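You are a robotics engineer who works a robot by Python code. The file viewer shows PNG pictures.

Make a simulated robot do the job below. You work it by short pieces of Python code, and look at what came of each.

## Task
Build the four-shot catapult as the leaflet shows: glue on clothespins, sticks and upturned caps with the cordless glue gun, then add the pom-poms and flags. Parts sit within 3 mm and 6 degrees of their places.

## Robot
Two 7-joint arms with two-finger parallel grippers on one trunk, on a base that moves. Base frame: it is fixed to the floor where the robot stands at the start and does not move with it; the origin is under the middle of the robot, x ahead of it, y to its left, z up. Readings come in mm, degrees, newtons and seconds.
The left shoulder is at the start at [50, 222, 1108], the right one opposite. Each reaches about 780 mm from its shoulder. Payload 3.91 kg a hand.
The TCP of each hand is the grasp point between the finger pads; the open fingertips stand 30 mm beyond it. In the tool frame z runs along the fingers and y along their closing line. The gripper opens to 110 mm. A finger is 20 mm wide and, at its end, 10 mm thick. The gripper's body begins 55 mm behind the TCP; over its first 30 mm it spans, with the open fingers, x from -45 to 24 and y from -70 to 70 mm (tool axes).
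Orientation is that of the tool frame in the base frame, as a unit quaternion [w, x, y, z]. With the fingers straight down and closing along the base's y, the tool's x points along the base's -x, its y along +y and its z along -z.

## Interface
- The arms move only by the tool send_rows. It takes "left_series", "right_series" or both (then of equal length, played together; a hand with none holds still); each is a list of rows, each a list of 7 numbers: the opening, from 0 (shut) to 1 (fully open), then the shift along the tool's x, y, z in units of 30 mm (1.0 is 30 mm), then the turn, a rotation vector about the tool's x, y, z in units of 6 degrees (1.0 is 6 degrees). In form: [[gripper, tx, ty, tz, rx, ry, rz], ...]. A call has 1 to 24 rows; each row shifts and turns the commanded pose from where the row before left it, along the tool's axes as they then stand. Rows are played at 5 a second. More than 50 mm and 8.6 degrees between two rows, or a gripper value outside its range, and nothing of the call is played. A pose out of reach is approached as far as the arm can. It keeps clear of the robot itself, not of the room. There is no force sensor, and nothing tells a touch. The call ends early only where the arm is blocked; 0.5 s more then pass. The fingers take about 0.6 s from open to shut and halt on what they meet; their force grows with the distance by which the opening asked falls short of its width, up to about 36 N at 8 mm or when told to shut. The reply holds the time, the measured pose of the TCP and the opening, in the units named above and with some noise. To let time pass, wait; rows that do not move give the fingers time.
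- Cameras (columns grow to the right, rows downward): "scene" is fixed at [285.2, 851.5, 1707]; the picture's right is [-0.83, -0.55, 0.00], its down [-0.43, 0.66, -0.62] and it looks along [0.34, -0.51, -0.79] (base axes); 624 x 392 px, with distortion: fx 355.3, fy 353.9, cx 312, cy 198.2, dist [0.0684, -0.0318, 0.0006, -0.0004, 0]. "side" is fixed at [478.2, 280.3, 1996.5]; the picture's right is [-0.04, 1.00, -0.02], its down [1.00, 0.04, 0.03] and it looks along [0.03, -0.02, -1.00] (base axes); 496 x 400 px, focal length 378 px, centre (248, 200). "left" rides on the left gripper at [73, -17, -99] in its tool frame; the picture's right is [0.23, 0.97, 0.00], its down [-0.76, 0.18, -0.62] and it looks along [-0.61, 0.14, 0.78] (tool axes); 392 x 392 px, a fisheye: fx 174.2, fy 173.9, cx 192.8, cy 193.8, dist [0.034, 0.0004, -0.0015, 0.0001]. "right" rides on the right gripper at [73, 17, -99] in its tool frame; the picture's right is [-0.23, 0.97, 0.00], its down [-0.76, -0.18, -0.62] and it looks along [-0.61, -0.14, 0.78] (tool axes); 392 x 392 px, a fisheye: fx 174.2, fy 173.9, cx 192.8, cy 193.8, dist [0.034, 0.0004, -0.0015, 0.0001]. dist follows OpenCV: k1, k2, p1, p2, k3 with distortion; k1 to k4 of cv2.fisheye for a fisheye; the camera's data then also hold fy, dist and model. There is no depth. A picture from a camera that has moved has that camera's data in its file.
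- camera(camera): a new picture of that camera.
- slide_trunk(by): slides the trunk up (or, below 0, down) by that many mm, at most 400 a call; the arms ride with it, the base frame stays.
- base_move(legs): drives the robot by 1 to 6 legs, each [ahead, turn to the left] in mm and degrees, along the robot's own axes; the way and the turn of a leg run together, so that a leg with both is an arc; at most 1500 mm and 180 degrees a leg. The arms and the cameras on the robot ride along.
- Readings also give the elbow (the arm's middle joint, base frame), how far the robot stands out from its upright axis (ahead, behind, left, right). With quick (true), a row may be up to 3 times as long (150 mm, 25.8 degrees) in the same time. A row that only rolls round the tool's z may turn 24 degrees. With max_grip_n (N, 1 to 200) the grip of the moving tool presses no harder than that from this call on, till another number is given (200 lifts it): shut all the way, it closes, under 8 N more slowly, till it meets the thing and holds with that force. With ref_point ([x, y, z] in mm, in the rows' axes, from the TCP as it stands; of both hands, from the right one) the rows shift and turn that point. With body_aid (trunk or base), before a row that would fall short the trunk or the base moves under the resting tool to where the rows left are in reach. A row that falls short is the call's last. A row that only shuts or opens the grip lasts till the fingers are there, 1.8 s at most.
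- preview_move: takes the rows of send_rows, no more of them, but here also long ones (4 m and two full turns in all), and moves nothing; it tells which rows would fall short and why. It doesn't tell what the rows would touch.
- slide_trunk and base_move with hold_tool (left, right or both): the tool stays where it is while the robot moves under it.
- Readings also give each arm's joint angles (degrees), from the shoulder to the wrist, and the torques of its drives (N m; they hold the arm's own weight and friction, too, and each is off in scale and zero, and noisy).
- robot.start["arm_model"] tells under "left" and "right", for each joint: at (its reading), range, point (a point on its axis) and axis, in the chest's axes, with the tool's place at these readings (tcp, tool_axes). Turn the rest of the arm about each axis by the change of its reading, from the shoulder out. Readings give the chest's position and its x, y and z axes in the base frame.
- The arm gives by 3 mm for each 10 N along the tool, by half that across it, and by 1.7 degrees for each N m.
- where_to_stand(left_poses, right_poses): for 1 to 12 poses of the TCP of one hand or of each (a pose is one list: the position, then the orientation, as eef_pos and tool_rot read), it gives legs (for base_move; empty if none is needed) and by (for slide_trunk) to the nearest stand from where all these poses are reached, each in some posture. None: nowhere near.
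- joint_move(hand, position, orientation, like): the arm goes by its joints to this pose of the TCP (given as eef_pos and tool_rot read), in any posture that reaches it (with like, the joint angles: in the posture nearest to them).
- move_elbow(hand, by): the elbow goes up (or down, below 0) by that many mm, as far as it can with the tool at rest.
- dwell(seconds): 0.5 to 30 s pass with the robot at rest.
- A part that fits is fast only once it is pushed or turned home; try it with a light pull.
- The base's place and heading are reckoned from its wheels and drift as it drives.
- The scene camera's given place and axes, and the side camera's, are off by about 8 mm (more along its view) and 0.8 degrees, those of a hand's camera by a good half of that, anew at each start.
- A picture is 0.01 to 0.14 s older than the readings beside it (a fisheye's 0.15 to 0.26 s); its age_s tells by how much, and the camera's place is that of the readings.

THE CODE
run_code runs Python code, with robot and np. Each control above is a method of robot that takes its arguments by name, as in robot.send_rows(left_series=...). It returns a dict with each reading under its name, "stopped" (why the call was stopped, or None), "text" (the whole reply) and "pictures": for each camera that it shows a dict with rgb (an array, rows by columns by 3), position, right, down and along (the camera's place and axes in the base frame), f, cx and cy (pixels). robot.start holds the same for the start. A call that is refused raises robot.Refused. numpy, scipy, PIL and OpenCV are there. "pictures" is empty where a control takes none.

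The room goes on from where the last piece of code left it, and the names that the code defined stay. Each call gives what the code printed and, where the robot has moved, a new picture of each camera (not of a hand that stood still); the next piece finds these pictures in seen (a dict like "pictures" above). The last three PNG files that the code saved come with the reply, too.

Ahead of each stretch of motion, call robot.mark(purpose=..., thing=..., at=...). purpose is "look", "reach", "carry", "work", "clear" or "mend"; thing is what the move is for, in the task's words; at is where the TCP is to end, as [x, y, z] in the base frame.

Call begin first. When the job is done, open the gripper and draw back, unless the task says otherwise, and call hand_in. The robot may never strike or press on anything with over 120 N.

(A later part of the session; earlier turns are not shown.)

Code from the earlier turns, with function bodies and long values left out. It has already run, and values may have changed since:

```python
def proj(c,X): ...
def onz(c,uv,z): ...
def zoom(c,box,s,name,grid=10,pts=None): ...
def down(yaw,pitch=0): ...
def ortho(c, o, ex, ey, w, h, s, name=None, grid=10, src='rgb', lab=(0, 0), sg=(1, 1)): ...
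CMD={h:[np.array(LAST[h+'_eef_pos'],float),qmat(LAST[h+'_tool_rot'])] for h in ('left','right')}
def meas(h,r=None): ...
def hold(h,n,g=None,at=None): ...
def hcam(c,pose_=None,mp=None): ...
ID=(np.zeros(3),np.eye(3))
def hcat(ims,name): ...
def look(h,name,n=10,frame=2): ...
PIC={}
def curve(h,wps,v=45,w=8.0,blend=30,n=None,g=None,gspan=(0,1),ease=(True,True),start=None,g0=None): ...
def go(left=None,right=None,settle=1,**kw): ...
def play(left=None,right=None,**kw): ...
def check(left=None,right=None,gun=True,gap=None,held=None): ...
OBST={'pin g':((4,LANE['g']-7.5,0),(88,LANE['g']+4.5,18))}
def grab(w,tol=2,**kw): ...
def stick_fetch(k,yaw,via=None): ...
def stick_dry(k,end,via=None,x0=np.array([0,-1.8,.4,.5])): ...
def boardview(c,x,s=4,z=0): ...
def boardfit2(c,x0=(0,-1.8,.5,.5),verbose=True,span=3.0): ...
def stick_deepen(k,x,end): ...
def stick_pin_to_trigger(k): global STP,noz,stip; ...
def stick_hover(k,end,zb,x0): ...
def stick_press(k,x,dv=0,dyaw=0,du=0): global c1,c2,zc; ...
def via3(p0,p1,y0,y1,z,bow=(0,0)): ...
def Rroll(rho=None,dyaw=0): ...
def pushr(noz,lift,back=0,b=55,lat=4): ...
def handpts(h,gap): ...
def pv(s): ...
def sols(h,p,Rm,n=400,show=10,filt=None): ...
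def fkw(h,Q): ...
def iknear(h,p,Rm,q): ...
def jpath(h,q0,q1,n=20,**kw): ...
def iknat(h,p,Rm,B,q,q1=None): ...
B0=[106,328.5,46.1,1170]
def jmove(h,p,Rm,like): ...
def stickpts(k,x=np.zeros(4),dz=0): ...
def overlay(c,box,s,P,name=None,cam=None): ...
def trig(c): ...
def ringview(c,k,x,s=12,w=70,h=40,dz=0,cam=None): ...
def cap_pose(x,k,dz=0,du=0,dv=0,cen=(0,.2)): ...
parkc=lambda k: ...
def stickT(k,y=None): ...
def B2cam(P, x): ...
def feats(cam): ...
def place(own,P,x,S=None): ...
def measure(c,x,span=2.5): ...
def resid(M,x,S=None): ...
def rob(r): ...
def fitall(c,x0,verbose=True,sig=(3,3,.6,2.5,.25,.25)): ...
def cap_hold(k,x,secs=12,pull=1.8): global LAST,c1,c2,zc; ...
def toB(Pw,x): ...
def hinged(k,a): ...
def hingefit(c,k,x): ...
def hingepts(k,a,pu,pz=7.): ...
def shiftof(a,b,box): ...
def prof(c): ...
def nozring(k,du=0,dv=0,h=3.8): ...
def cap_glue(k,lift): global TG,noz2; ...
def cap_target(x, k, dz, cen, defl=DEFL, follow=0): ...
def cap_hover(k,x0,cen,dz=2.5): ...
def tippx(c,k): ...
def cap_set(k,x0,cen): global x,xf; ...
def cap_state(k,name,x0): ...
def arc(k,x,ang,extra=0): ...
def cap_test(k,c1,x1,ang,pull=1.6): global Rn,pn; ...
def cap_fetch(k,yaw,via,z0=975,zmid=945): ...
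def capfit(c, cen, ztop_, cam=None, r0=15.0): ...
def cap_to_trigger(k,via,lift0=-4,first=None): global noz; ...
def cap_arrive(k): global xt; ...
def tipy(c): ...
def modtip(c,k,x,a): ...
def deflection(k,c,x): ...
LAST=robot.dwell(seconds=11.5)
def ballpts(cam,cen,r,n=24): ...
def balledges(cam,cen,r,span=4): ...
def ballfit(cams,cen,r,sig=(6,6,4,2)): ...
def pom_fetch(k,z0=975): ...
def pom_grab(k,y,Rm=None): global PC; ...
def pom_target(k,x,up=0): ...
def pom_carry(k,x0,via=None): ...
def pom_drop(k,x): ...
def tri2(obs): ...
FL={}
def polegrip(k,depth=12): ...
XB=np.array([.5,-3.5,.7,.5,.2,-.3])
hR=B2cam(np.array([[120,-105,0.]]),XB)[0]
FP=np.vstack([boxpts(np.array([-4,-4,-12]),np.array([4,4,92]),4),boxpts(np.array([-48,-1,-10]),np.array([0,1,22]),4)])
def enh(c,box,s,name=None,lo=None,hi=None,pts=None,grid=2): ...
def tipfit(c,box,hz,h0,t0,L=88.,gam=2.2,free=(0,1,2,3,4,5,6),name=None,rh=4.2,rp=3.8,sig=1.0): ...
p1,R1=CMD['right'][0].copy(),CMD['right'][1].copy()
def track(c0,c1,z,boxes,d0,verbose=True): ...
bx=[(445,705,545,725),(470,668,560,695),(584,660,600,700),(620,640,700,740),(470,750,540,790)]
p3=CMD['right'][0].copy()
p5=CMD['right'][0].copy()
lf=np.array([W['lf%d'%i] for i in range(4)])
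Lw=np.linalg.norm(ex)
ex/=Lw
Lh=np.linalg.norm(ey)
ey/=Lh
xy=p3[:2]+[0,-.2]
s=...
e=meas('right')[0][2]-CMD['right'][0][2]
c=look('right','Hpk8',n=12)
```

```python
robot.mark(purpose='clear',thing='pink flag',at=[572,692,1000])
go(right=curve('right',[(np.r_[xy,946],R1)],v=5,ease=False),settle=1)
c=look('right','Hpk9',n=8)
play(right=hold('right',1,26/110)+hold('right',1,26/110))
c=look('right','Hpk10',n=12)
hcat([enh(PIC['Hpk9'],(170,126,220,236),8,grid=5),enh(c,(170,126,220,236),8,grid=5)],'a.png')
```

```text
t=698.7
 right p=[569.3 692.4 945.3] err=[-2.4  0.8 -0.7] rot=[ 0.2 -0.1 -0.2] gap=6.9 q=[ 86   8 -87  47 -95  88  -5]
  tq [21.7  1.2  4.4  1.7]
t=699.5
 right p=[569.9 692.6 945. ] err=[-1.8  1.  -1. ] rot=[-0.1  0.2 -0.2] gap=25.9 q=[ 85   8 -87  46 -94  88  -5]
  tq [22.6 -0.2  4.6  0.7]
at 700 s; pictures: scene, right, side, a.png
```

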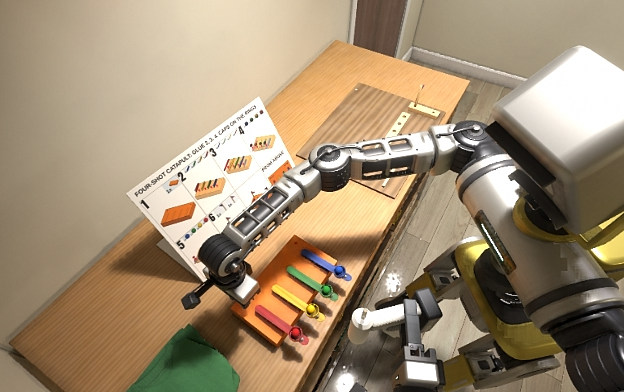

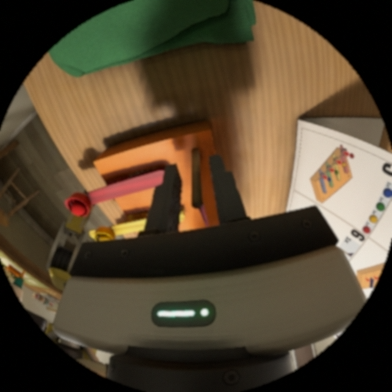

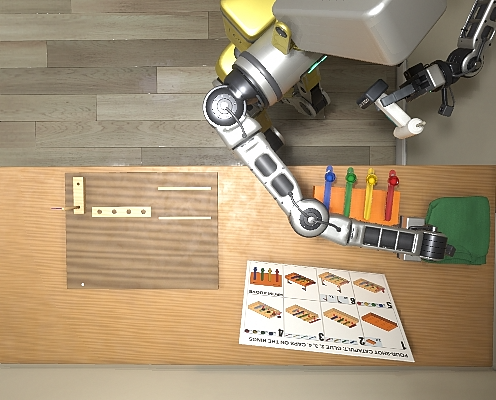

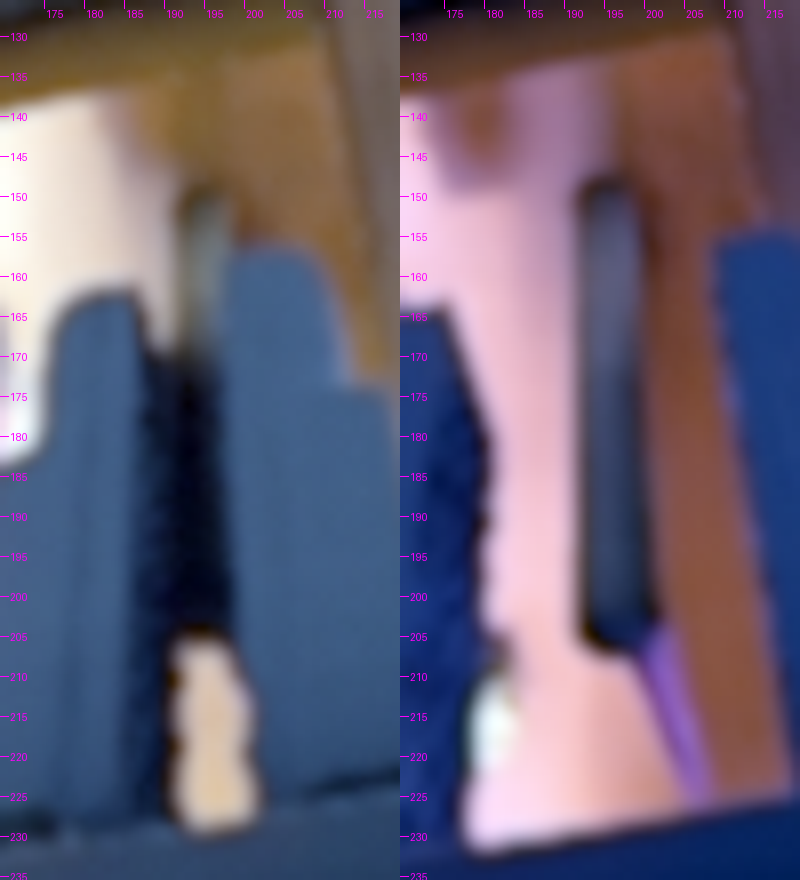

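```python
ci=hcam(PIC['Hpk10'],ID)
h_=onz(ci,np.array([[195.2,151.9]]),69.3); t_=onz(ci,np.array([[196.8,202.7]]),-12.5); print(h_,t_)
print(onz(ci,np.array([[206.7,225]]),4.))
ci=hcam(PIC['Fpk2'],ID); print('holder',onz(ci,np.array([[193.7,149.8]]),70.3),onz(ci,np.array([[196.8,199.6]]),-11.5))
OBST['flag pink']=((115,55,0),(125,110,84))
gpu=polegrip('pu'); print(gpu)
Rpu=down(-86.7-180,3.3); print(Rpu[:,2])
p0=CMD['right'][0].copy(); hovpu=gpu-Rpu[:,2]*56
wps=[(p0+[0,0,62],R1),((585,520,1015),down(-125)),((610,250,1015),down(-180)),((610,-30,1015),down(-235,1)),((570,-210,1010),down(-262,3)),(hovpu,Rpu)]
s=curve('right',wps,v=[28,48,48,48,46,28],blend=60,g=30/110,gspan=(.2,.6))
check(right=s); t=pv(s)['text']; print(t[:400],len(s))
q=[90,8,-87,46,-94,88,-5]; o=[]
for p,Rm,g in s:
    q,e=iknat('right',p,Rm,B0,q); o.append((int(q[1]),int(q[6])))
print(o)
```

```text
[[-2.12895146  0.90177523 69.3       ]] [[ -1.39005702   0.71940626 -12.5       ]]
[[-44.51807378   0.92035324   4.        ]]
holder [[ 0.19460279 -0.18389587 70.3       ]] [[  0.46378275   1.14940634 -11.5       ]]
[ 559.44404124 -248.33363074  939.31953136]
[-0.00331362  0.05746858 -0.99834182]
27 rows {'r below': (53, 0), 'r pin g': (89, 5), 'r pin r': (34, 0), 'r pin y': (66, 0), 'r pin b': (91, 7), 'r stick b': (84, 7), 'r stick g': (80, 5), 'r stick y': (59, 0), 'r stick r': (26, 0), 'r flag purple': (11, 26), 'r flag pink': (6, 0)}
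every row is in reach 27
[(9, -5), (9, -5), (12, -1), (21, 12), (30, 23), (37, 32), (45, 41), (53, 48), (60, 55), (68, 60), (76, 64), (84, 67), (91, 70), (99, 71), (107, 72), (114, 72), (120, 71), (125, 71), (130, 70), (133, 70), (135, 70), (137, 67), (139, 65), (139, 62), (137, 59), (135, 55), (134, 53)]
at 700 s; pictures: scene, side
```

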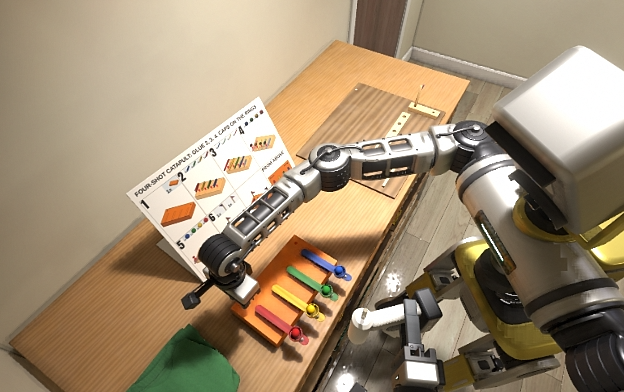

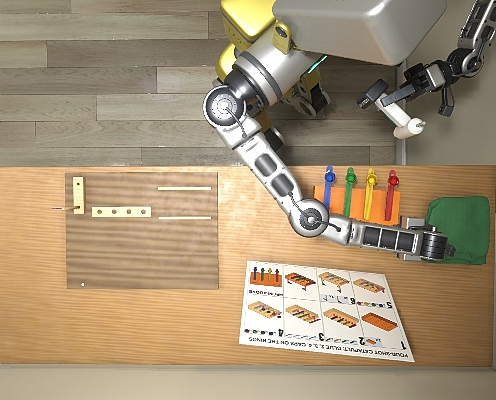

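```python
robot.mark(purpose='work',thing='pink flag',at=[572.5,691,950])
pc=CMD['right'][0]+R1@np.array([-.8,.8,0])
play(right=[(pc,R1,14/110)]); play(right=hold('right',1,0),max_grip_n=2)
c0=look('right','Hpk11',n=10)
go(right=curve('right',[(pc+[0,0,4.5],R1)],v=2.5,ease=False),settle=2)
c=look('right','Hpk12',n=10)
track(c0,c,[878.8,897,878.8],bx[:3],[0,0,0.]); track(c0,c,[843,843],bx[3:],[0,0,0.])
hcat([enh(c0,(176,126,212,216),10,grid=5),enh(c,(176,126,212,216),10,grid=5)],'a.png')
print(LAST['left_finger_gap'])
```

```text
t=700.1
 right p=[570.5 690.9 945.4] err=[-2.   0.1 -0.6] rot=[-0.1  0.2 -0.2] gap=13.9 q=[ 85   8 -87  46 -94  88  -5]
  tq [21.8  0.6  4.8  1.2]
t=701.1
 right p=[570.8 690.9 944.9] err=[-1.7  0.1 -1.1] rot=[-0.1  0.2 -0.2] gap=6.9 q=[ 85   8 -87  46 -94  88  -6]
  tq [22.  -0.5  4.7  0.7]
t=702.0
 right p=[571.2 691.7 949.3] err=[-1.3  0.9 -1.2] rot=[-0.1  0.2 -0.2] gap=6.9 q=[ 86   8 -87  46 -94  89  -5]
  tq [22.3  0.7  4.8  1.1]
scene shift [ 0.04 -0.11  0.31] rms 0.037 0.1363
scene shift [0.08 0.82 0.23] rms 0.004 0.018
31.6
at 702 s; pictures: scene, right, side, a.png
```

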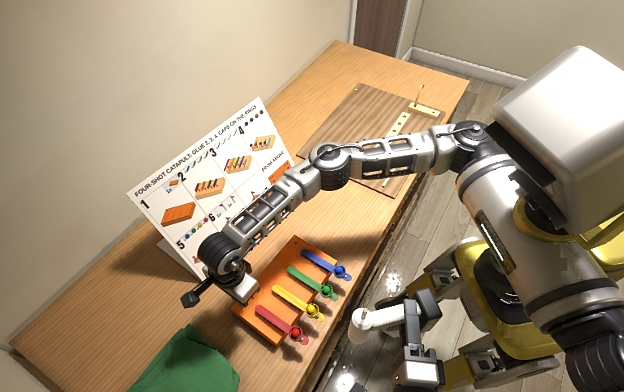

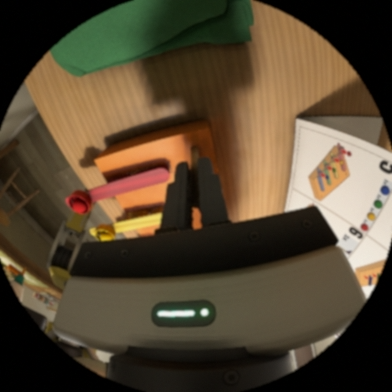

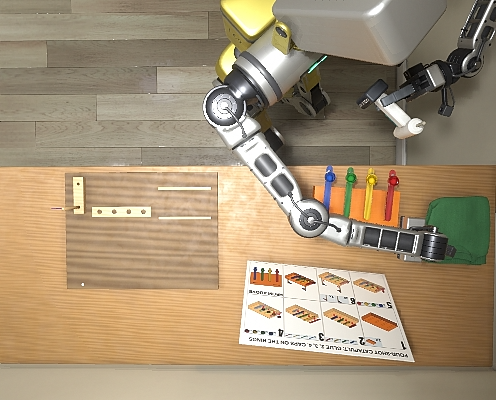

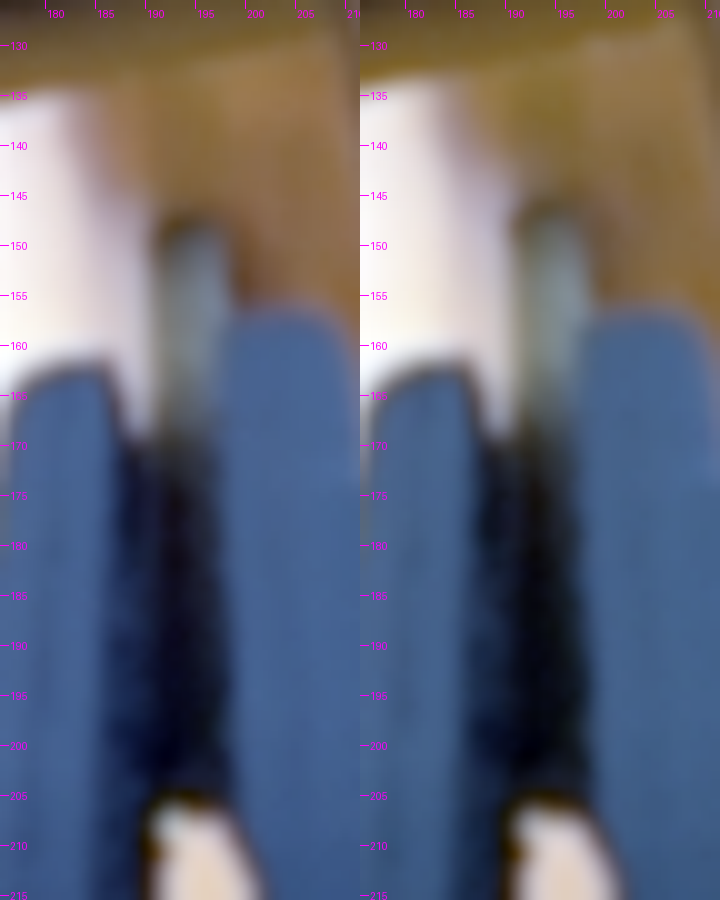

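```python
go(right=curve('right',[(pc+[0,0,-1.2],R1)],v=3,ease=False),settle=1)
robot.mark(purpose='clear',thing='pink flag',at=[572,691,1007])
play(right=hold('right',1,26/110)+hold('right',1,26/110))
c=look('right','Hpk13',n=12)
hcat([enh(PIC['Hpk10'],(170,126,220,236),8,grid=5),enh(c,(170,126,220,236),8,grid=5)],'a.png')
```

```text
t=702.7
 right p=[570.6 691.2 945. ] err=[-1.9  0.4  0.2] rot=[-0.1  0.2 -0.2] gap=6.9 q=[ 85   8 -87  46 -94  88  -6]
  tq [19.4 -0.4  4.2  0.6]
t=703.5
 right p=[571.1 691.3 944.7] err=[-1.4  0.5 -0.1] rot=[-0.1  0.2 -0.2] gap=26.1 q=[ 85   8 -87  46 -94  88  -6]
  tq [22.   0.9  4.9  1.5]
at 704 s; pictures: scene, right, side, a.png
```

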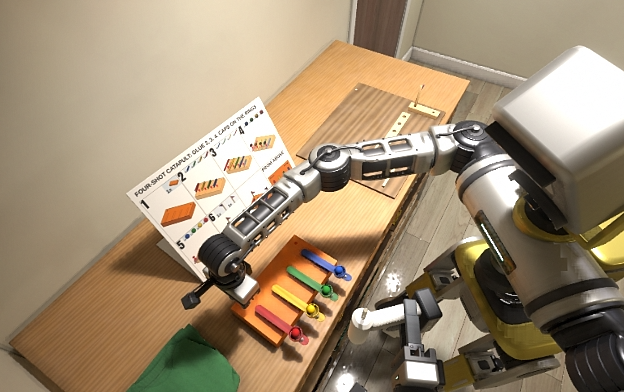

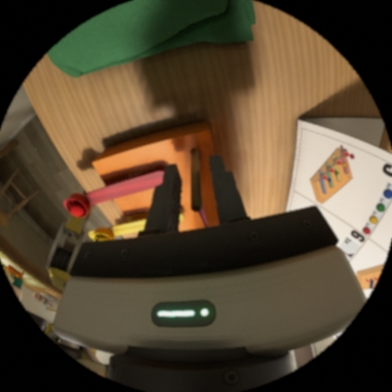

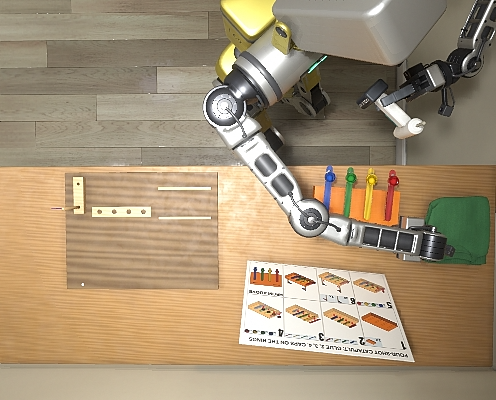

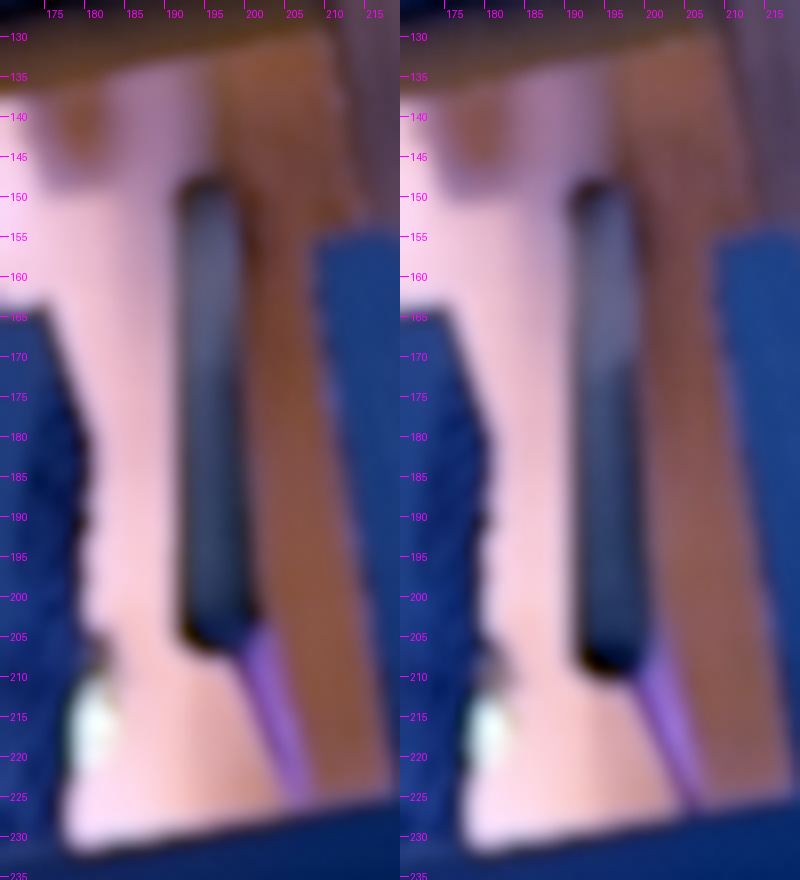

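```python
p0=CMD['right'][0].copy()
wps=[(p0+[0,0,68],R1),((585,520,1018),down(-123)),((610,250,1015),down(-180)),((610,-30,1015),down(-235,1)),((570,-210,1010),down(-262,3)),(hovpu,Rpu)]
s=curve('right',wps,v=[28,48,48,48,46,28],blend=60,g=30/110,gspan=(.2,.6))
check(right=s); t=pv(s)['text']; print(t[:200],len(s)); print(np.array([p for p,_,_ in s[:4]]).round(1)); assert t.startswith('every row')
robot.mark(purpose='reach',thing='purple flag',at=[559,-248,939])
go(right=s,settle=2)
c=look('right','Fpu'); c=hcam(c)
h,t,e=FL['pu']; pts=proj(c,np.array([h,t,e]))
zoom(c,(150,100,250,200),9,'a.png',pts=pts,grid=5); print(pts)
```

```text
28 rows {'r below': (52, 0), 'r pin g': (92, 5), 'r pin r': (33, 0), 'r pin y': (65, 0), 'r pin b': (94, 7), 'r stick b': (86, 7), 'r stick g': (83, 5), 'r stick y': (57, 0), 'r stick r': (24, 0), 'r flag purple': (11, 27), 'r flag pink': (7, 1)}
every row is in reach 28
[[ 572.5  690.8  958.4]
 [ 572.5  690.7  985.4]
 [ 573.   683.3 1005.3]
 [ 575.4  650.7 1014. ]]
t=710.2
 right p=[ 558.6 -250.3  995.6] err=[-1.   1.3  0.4] rot=[ 0.   0.2 -0.1] gap=29.6 q=[ 90 134 -86  55 -89  95  54]
  tq [-10.6   1.1   5.    1.2]
[[193.90357923 132.31666408]
 [194.11582601 161.50830336]
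 [182.27344293 108.05974831]]
at 710 s; pictures: scene, right, side, a.png
```

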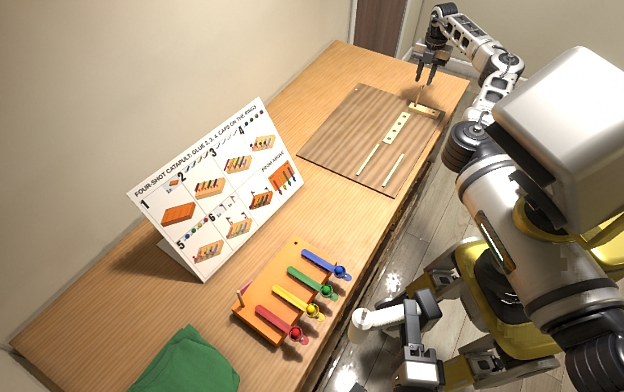

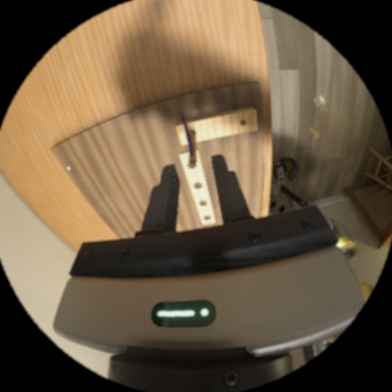

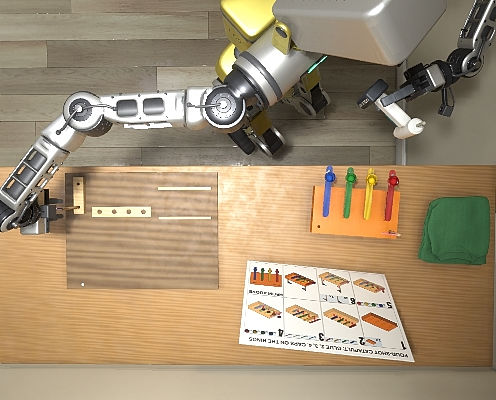

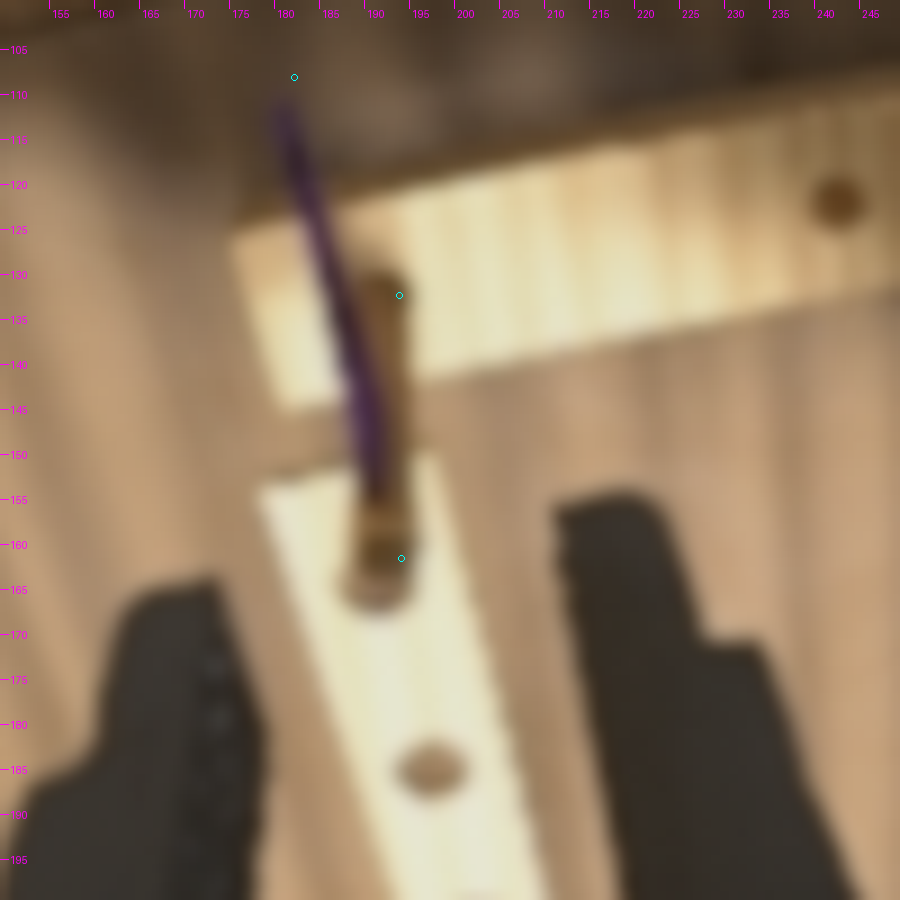

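```python
ci=hcam(PIC['Fpu'],ID)
tt=onz(ci,np.array([[192.3,160.8]]),44.)[0]; hh=onz(ci,np.array([[192.1,132.8]]),127.5)[0]; ee=onz(ci,np.array([[180.4,108.5]]),62.)[0]; print(tt,hh,ee)
print(tri2([('Fpk',(265.0,151.8)),('Fpk4',(271.5,153)),('Fpu',(192.3,160.8))]),tri2([('Fpk',(192.6,136.7)),('Fpk4',(193.1,135.7)),('Fpu',(242.5,122))]))
p1,R1=CMD['right'][0].copy(),CMD['right'][1].copy()
gp=p1+R1@np.array([(tt[0]*2+hh[0])/3,(tt[1]*2+hh[1])/3,56]); print(gp)
go(right=curve('right',[(gp,R1)],v=22,g=20/110,gspan=(.4,1)),settle=2)
c=look('right','Fpu2'); ci=hcam(c,ID)
pts=proj(ci,np.array([[0,0,z] for z in np.linspace(-12,71,6)]+[[47,0,6.]]))
zoom(c,(150,100,250,235),7,'a.png',pts=pts,grid=5)
```

```text
[ 1.10592211 -1.59282226 44.        ] [  0.3532719   -1.73907349 127.5       ] [47.688298   -1.61388966 62.        ]
(array([ 560.5, -249.1,  949.1]), array([ 1.2,  0.2, -0.3, -0.4,  0.8, -0.4])) (array([ 488.8, -248.9,  863.4]), array([ 0.7, -0.1,  0.3, -0.4,  1.1, -0.4]))
[ 561.13202973 -249.09134064  939.27031189]
t=711.5
 right p=[ 557.8 -247.   937.9] err=[-3.3  2.1 -1.4] rot=[ 0.   0.3 -0.1] gap=20.6 q=[ 96 134 -96  55 -90  89  54]
  tq [-10.3  -0.9   5.7   1.2]
at 712 s; pictures: scene, right, side, a.png
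```

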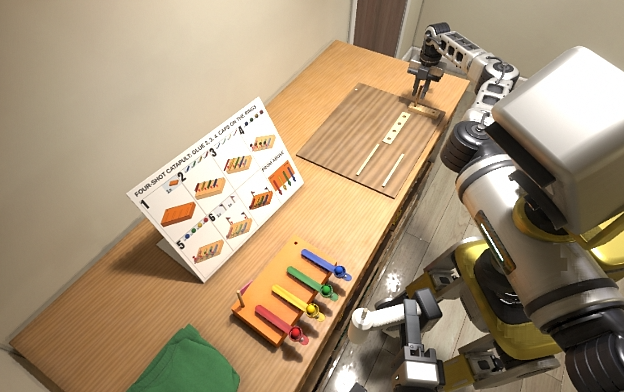

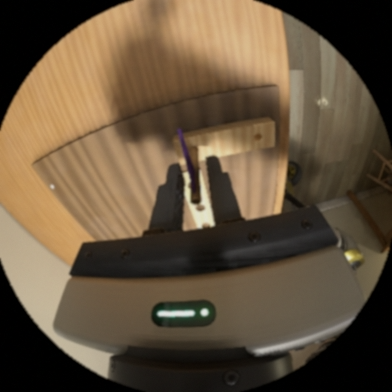

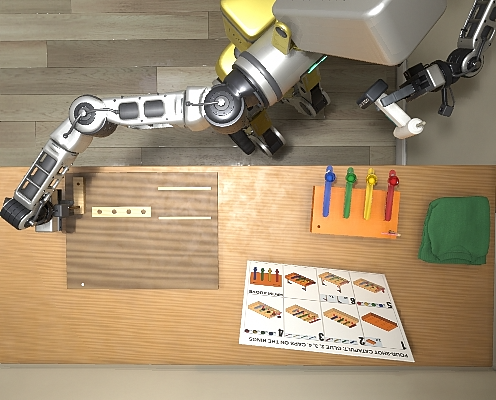

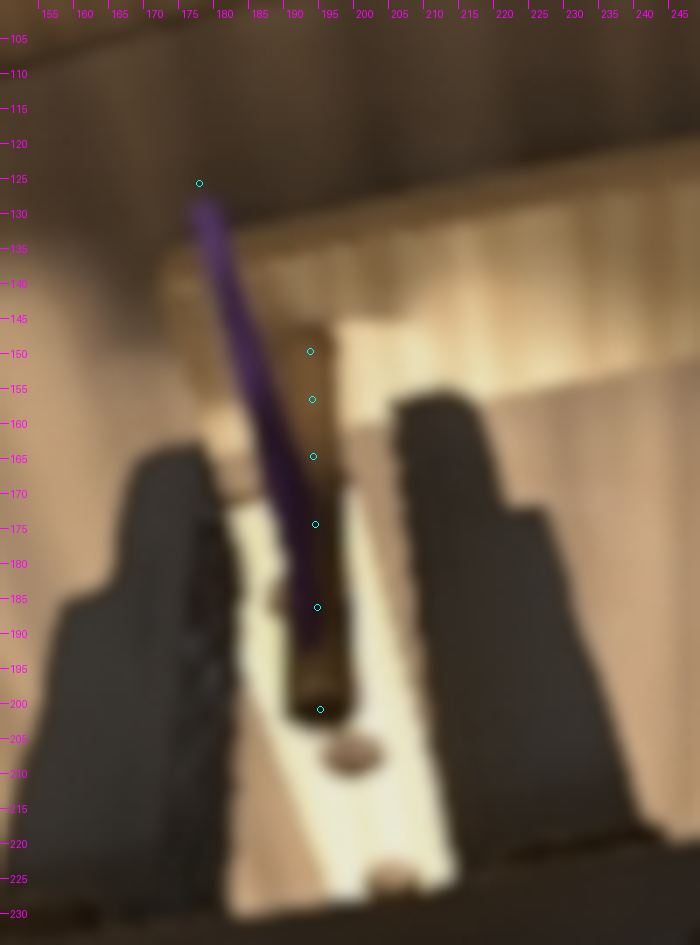

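```python
grab(7,1.5,max_grip_n=25)
c=look('right','Fpu3')
OBST.pop('flag purple')
robot.mark(purpose='carry',thing='purple flag',at=[572,482,947])
p0,R0=CMD['right'][0].copy(),CMD['right'][1].copy(); up=-R0[:,2]
go(right=curve('right',[(p0+up*46,R0)],v=16),settle=1)
c=look('right','Fpu4')
hcat([zoom(PIC['Fpu3'],(165,110,225,220),8,None,grid=5),zoom(c,(165,110,225,220),8,None,grid=5)],'a.png')
hov=hR+[0,0,86+28]; Rp=down(-90.3)
FP2=FP*[-1,1,1]
wps=[(p0+up*70,R0),((600,-130,1015),down(-245,2)),((615,60,1018),down(-205)),((612,260,1020),down(-150)),(hov+[8,-55,22],down(-103)),(hov,Rp)]
s=curve('right',wps,v=[30,44,48,48,48,24],blend=45)
check(right=s,held=FP2,gap=7); t=pv(s)['text']; print(t[:200],len(s))
```

```text
t=712.4
 right p=[ 558.3 -247.5  938.1] err=[-2.8  1.6 -1.2] rot=[-0.1  0.2 -0.1] gap=7.1 q=[ 96 134 -96  55 -90  89  54]
  tq [-10.3  -1.4   5.7   1.2]
t=713.6
 right p=[ 559.4 -251.5  983.7] err=[-1.9  0.2 -1.5] rot=[-0.1  0.2 -0.1] gap=7.1 q=[ 89 134 -89  54 -88  93  53]
  tq [-9.9 -0.2  5.6  0.2]
25 rows {'r below': (24, 24), 'r pin g': (73, 24), 'r pin b': (31, 24), 'r stick b': (30, 24), 'r stick g': (71, 24)}
every row is in reach 25
at 714 s; pictures: scene, right, side, a.png
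```

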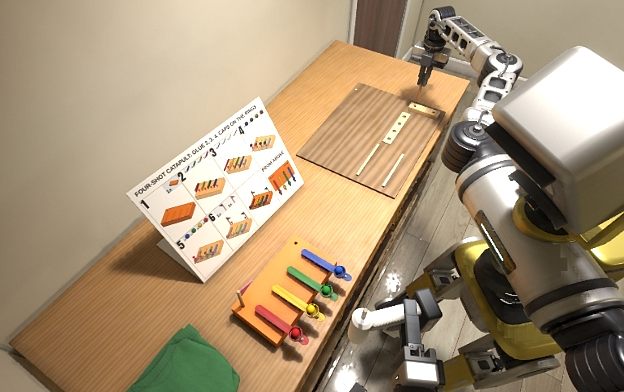

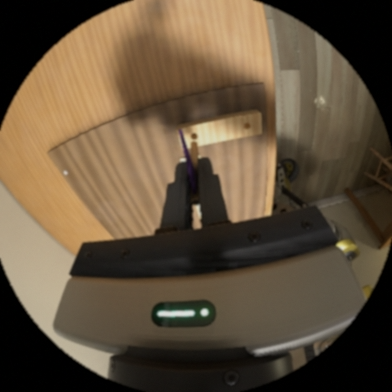

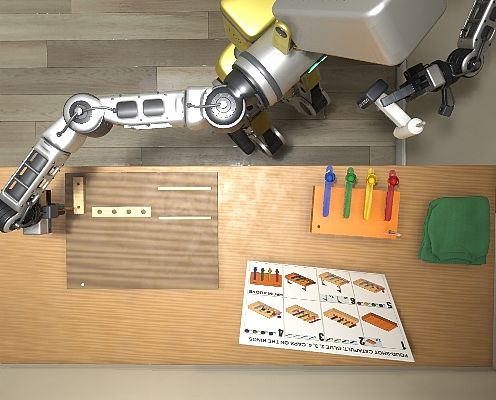

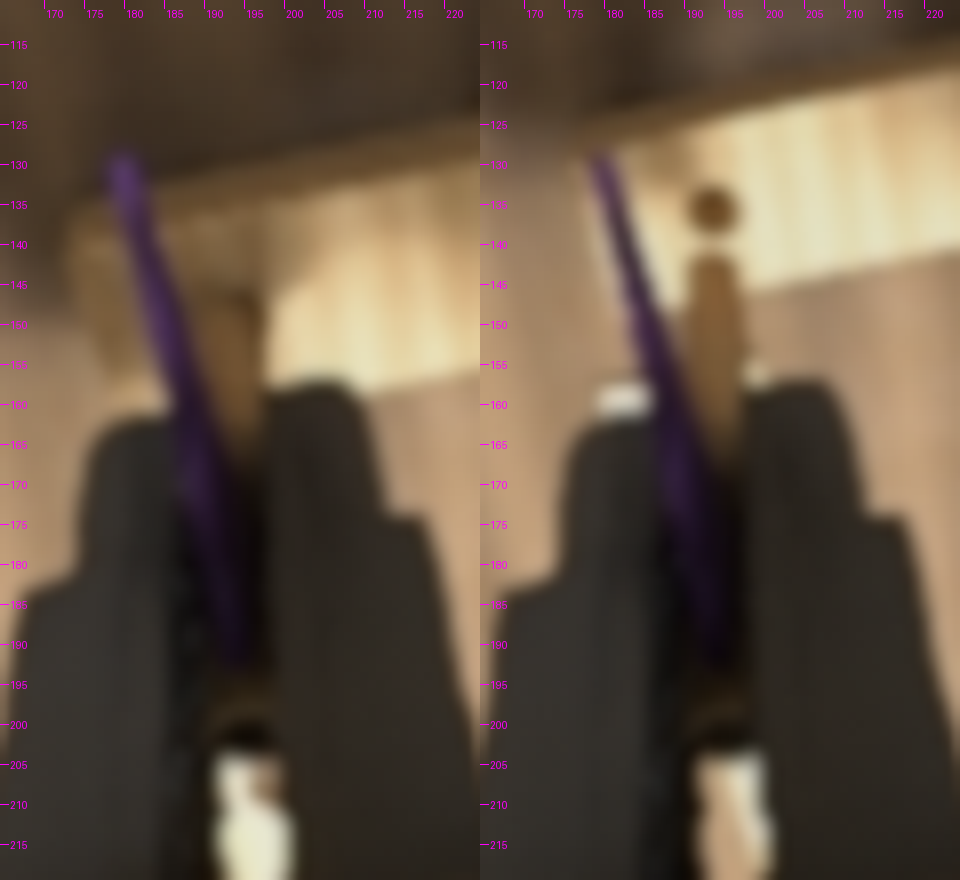

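```python
pT=tipfit(PIC['Fpu4'],(188,130,200,146),116.,(0,0),(0,0),L=86.2,gam=1.5,rp=3.9,free=(0,1,2,3,4,6))
assert t.startswith('every row')
go(right=s,settle=2)
c=look('right','Hpu',n=16)
xh=fitall(c,XB); xh=fitall(c,xh); xh2=boardfit2(c,xh[:4])
for xx in (xh,np.r_[xh2,0,0]):
    h=B2cam(np.array([[120,-105,0.]]),xx); print(h.round(2),proj(hcam(c),h).round(2),((h-CMD['right'][0])@CMD['right'][1]).round(2))
hcat([zoom(c,(150,100,250,200),7,None,grid=5),enh(c,(182,126,206,160),20)],'a.png')
```

```text
hole [-0.57  0.46] r 4.65 tip [ 0.63 -0.07] r 3.90 blur 1.18 rms 4.4 px [[193.94, 135.9], [193.57, 143.78]]
t=719.5
 right p=[570.3 481.8 990.7] err=[-1.6  0.4 -1.4] rot=[ 0.   0.3 -0.2] gap=7.1 q=[ 86  53 -82 106 -91  95  10]
  tq [15.   1.2  6.8  1.1]
fit [-0.17 -3.3   0.56  0.19 -0.18 -0.14] n 305 med px 0.20
fit [-0.17 -3.3   0.55  0.18 -0.17 -0.13] n 307 med px 0.20
board2: du 0.1 dv -3.0 dth 0.56 dz 1.8 n 84 holes [0, 11] med px 0.20
[[570.95 481.46 878.26]] [[192.8  136.29]] [[  0.01  -0.94 113.84]]
[[571.21 481.78 879.4 ]] [[192.94 136.31]] [[  0.34  -0.68 112.7 ]]
at 720 s; pictures: scene, right, side, a.png
```

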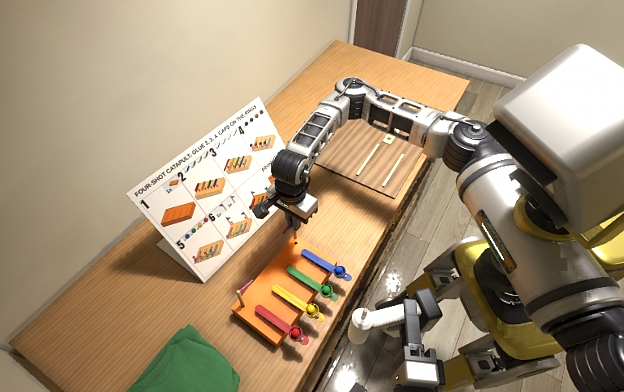

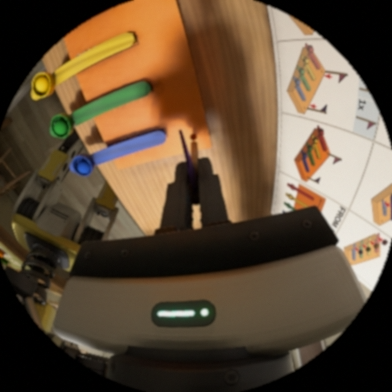

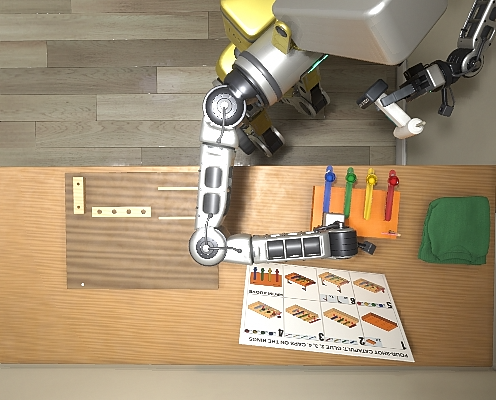

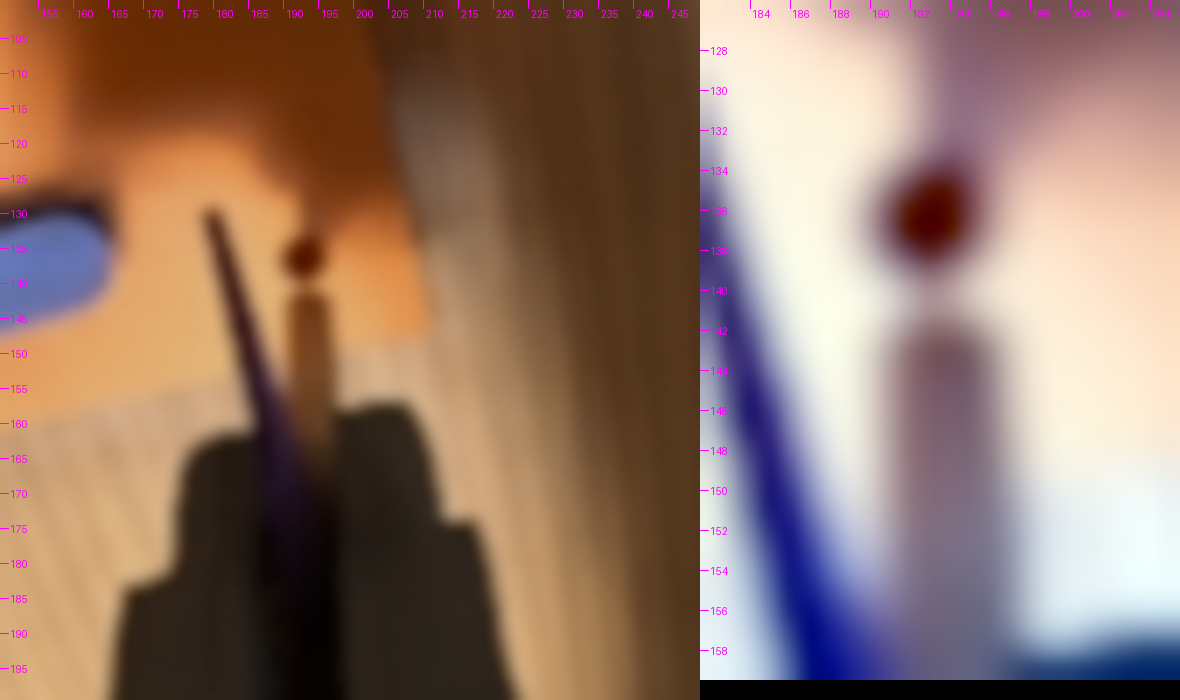

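```python
pU=tipfit(PIC['Hpu'],(188,132,200,148),113.6,(0,-.8),(0,0),L=86.2,gam=1.5,rp=3.7,rh=4.3,free=(0,1,3,4,6))
p1,R1=CMD['right'][0].copy(),CMD['right'][1].copy()
d=np.r_[-.1,-.85,113.6-86.2]
go(right=curve('right',[(p1+R1@(d-[0,0,4.5]),R1)],v=12),settle=2)
c=look('right','Hpu2',n=16)
xh3=fitall(c,xh); h=B2cam(np.array([[120,-105,0.]]),xh3); print(((h-CMD['right'][0])@R1).round(2))
bx2=[(470,488,555,512),(470,548,555,572),(582,490,600,560)]
sh=track(PIC['Hpu'],c,[896,896,878.3],bx2,[0,0,0.]); print('hole in tool',((p1+R1@np.r_[0,-.8,113.6]+sh-CMD['right'][0])@R1).round(2))
pB=tipfit(c,(189,136,201,148),90.7,(0,0),(.1,.05),L=86.2,gam=1.5,rp=3.7,rh=4.3,free=(0,1,6))
hcat([enh(PIC['Hpu'],(182,126,206,160),24),enh(c,(182,126,206,160),24)],'a.png')
```

```text
hole [-0.17 -1.31] r 4.30 tip [ 0.48 -0.16] r 3.70 blur 0.90 rms 5.8 px [[192.55, 136.53], [193.51, 143.91]]
t=720.6
 right p=[569.  482.3 968.9] err=[-2.   1.  -0.3] rot=[ 0.   0.3 -0.2] gap=7.1 q=[ 83  53 -84 106 -94  92  10]
  tq [15.   1.6  6.7  1.5]
fit [-0.91 -4.07  0.89 -0.38 -0.52 -0.22] n 304 med px 0.24
[[-0.21 -0.23 90.77]]
scene shift [-0.63 -0.71 -0.67] rms 0.0316 0.0985
hole in tool [-0.62 -0.57 91.37]
hole [ 3.24 -3.34] r 4.30 tip [0.1  0.05] r 3.70 blur 1.18 rms 4.3 px [[190.25, 140.91], [193.77, 144.17]]
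at 721 s; pictures: scene, right, side, a.png
```

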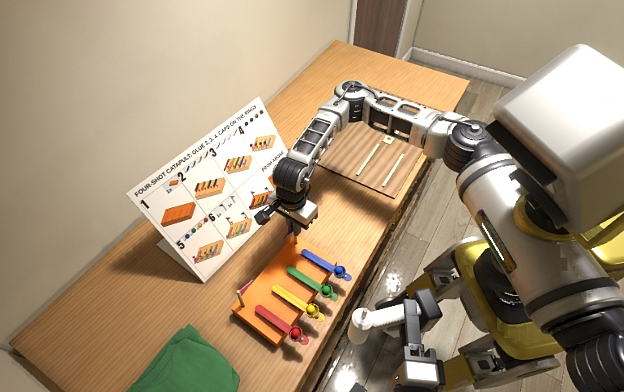

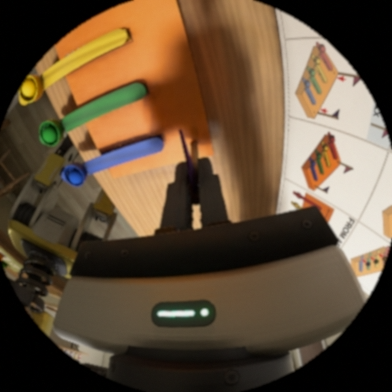

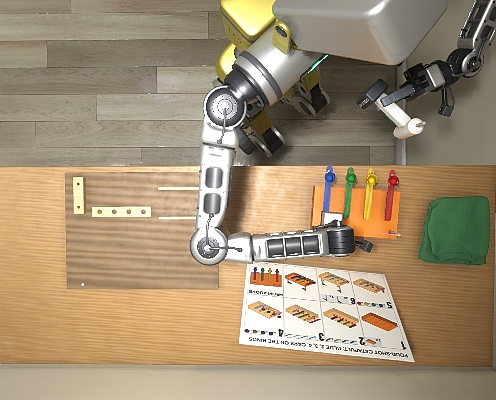

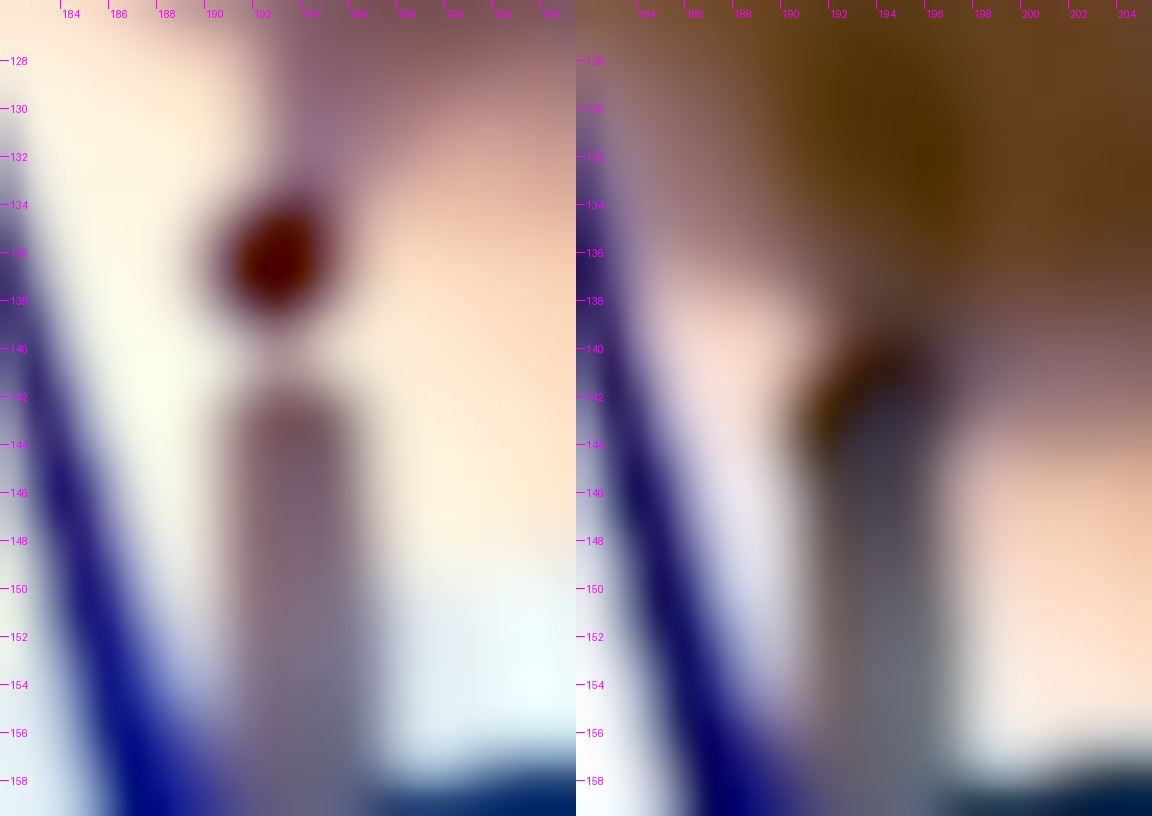

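```python
p2=CMD['right'][0].copy()
s=[(p2+R1@np.array(a),R1,0) for a in [(0.,-.45,2.0),(0.,-.45,3.6),(-.5,-.45,5.),(-.9,-.45,6.5),(-.75,-.45,8.2),(-.65,-.45,10)]]
go(right=s,settle=2)
c=look('right','Hpu3',n=12)
sh=track(PIC['Hpu2'],c,[896,896,878.3],bx2,[0,0,0.])
hcat([enh(PIC['Hpu2'],(176,126,212,216),10,grid=5),enh(c,(176,126,212,216),10,grid=5)],'a.png')
```

```text
t=722.3
 right p=[570.  481.6 957.9] err=[-0.6  0.9 -1.3] rot=[ 0.   0.3 -0.2] gap=7.1 q=[ 82  53 -84 106 -94  91  10]
  tq [15.4  0.8  6.5  1.2]
scene shift [ 0.08  0.05 -0.56] rms 0.0261 0.1095
at 722 s; pictures: scene, right, side, a.png
```

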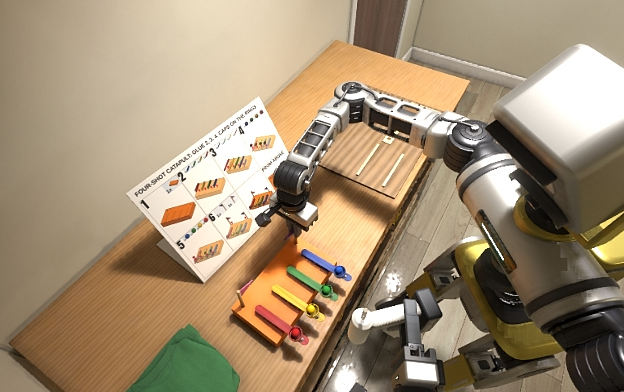

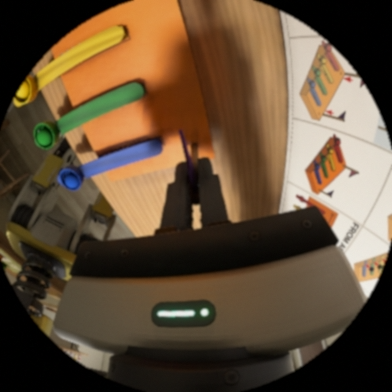

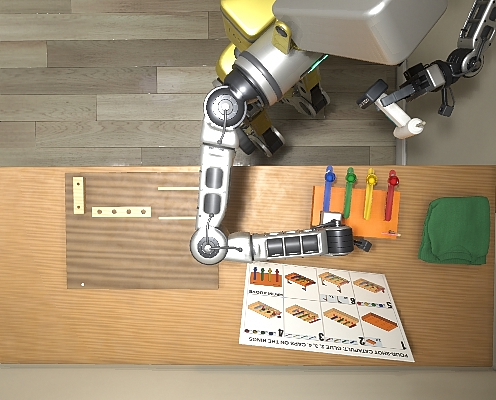

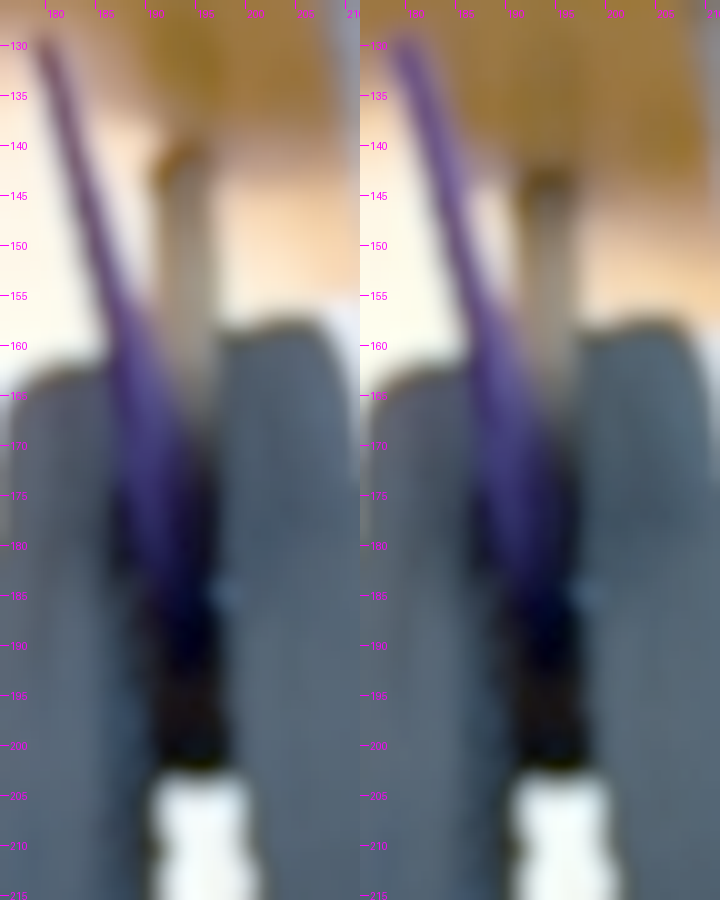

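```python
robot.mark(purpose='work',thing='purple flag',at=[570.6,480.7,947])
xy=CMD['right'][0][:2].copy()
go(right=curve('right',[(np.r_[xy,940.],R1)],v=4,ease=False),settle=3)
c0=look('right','Hpu4',n=12)
sh=track(PIC['Hpu3'],c0,[896,896,878.3],bx2,[0,0,-7.]); zb=940-sh[2]; print('bottom at commanded z',zb)
go(right=curve('right',[(np.r_[xy,zb-.3],R1)],v=4,ease=False),settle=2)
c=look('right','Hpu5',n=12)
sh=track(c0,c,[896,896,878.3],bx2,[0,0,7.]); print('rose',zb-.3-940-sh[2])
hcat([enh(c0,(176,126,212,216),10,grid=5),enh(c,(176,126,212,216),10,grid=5)],'a.png')
```

```text
t=724.0
 right p=[569.5 481.6 946.6] err=[-1.1  0.9  6.6] rot=[ 0.   0.2 -0.3] gap=7.1 q=[ 81  52 -85 106 -96  90  10]
  tq [ 7.7 -0.   2.1  0.5]
scene shift [ 0.3  -0.4  -7.79] rms 0.0269 0.1138
bottom at commanded z 947.7900562100643
t=724.9
 right p=[569.8 481.7 946.7] err=[-0.8  1.  -0.8] rot=[-0.1  0.2 -0.2] gap=7.1 q=[ 81  52 -84 106 -96  90  10]
  tq [13.1  2.1  5.8  1.7]
scene shift [-0.08 -0.1   7.18] rms 0.0098 0.1242
rose 0.3098626472850885
at 725 s; pictures: scene, right, side, a.png
```

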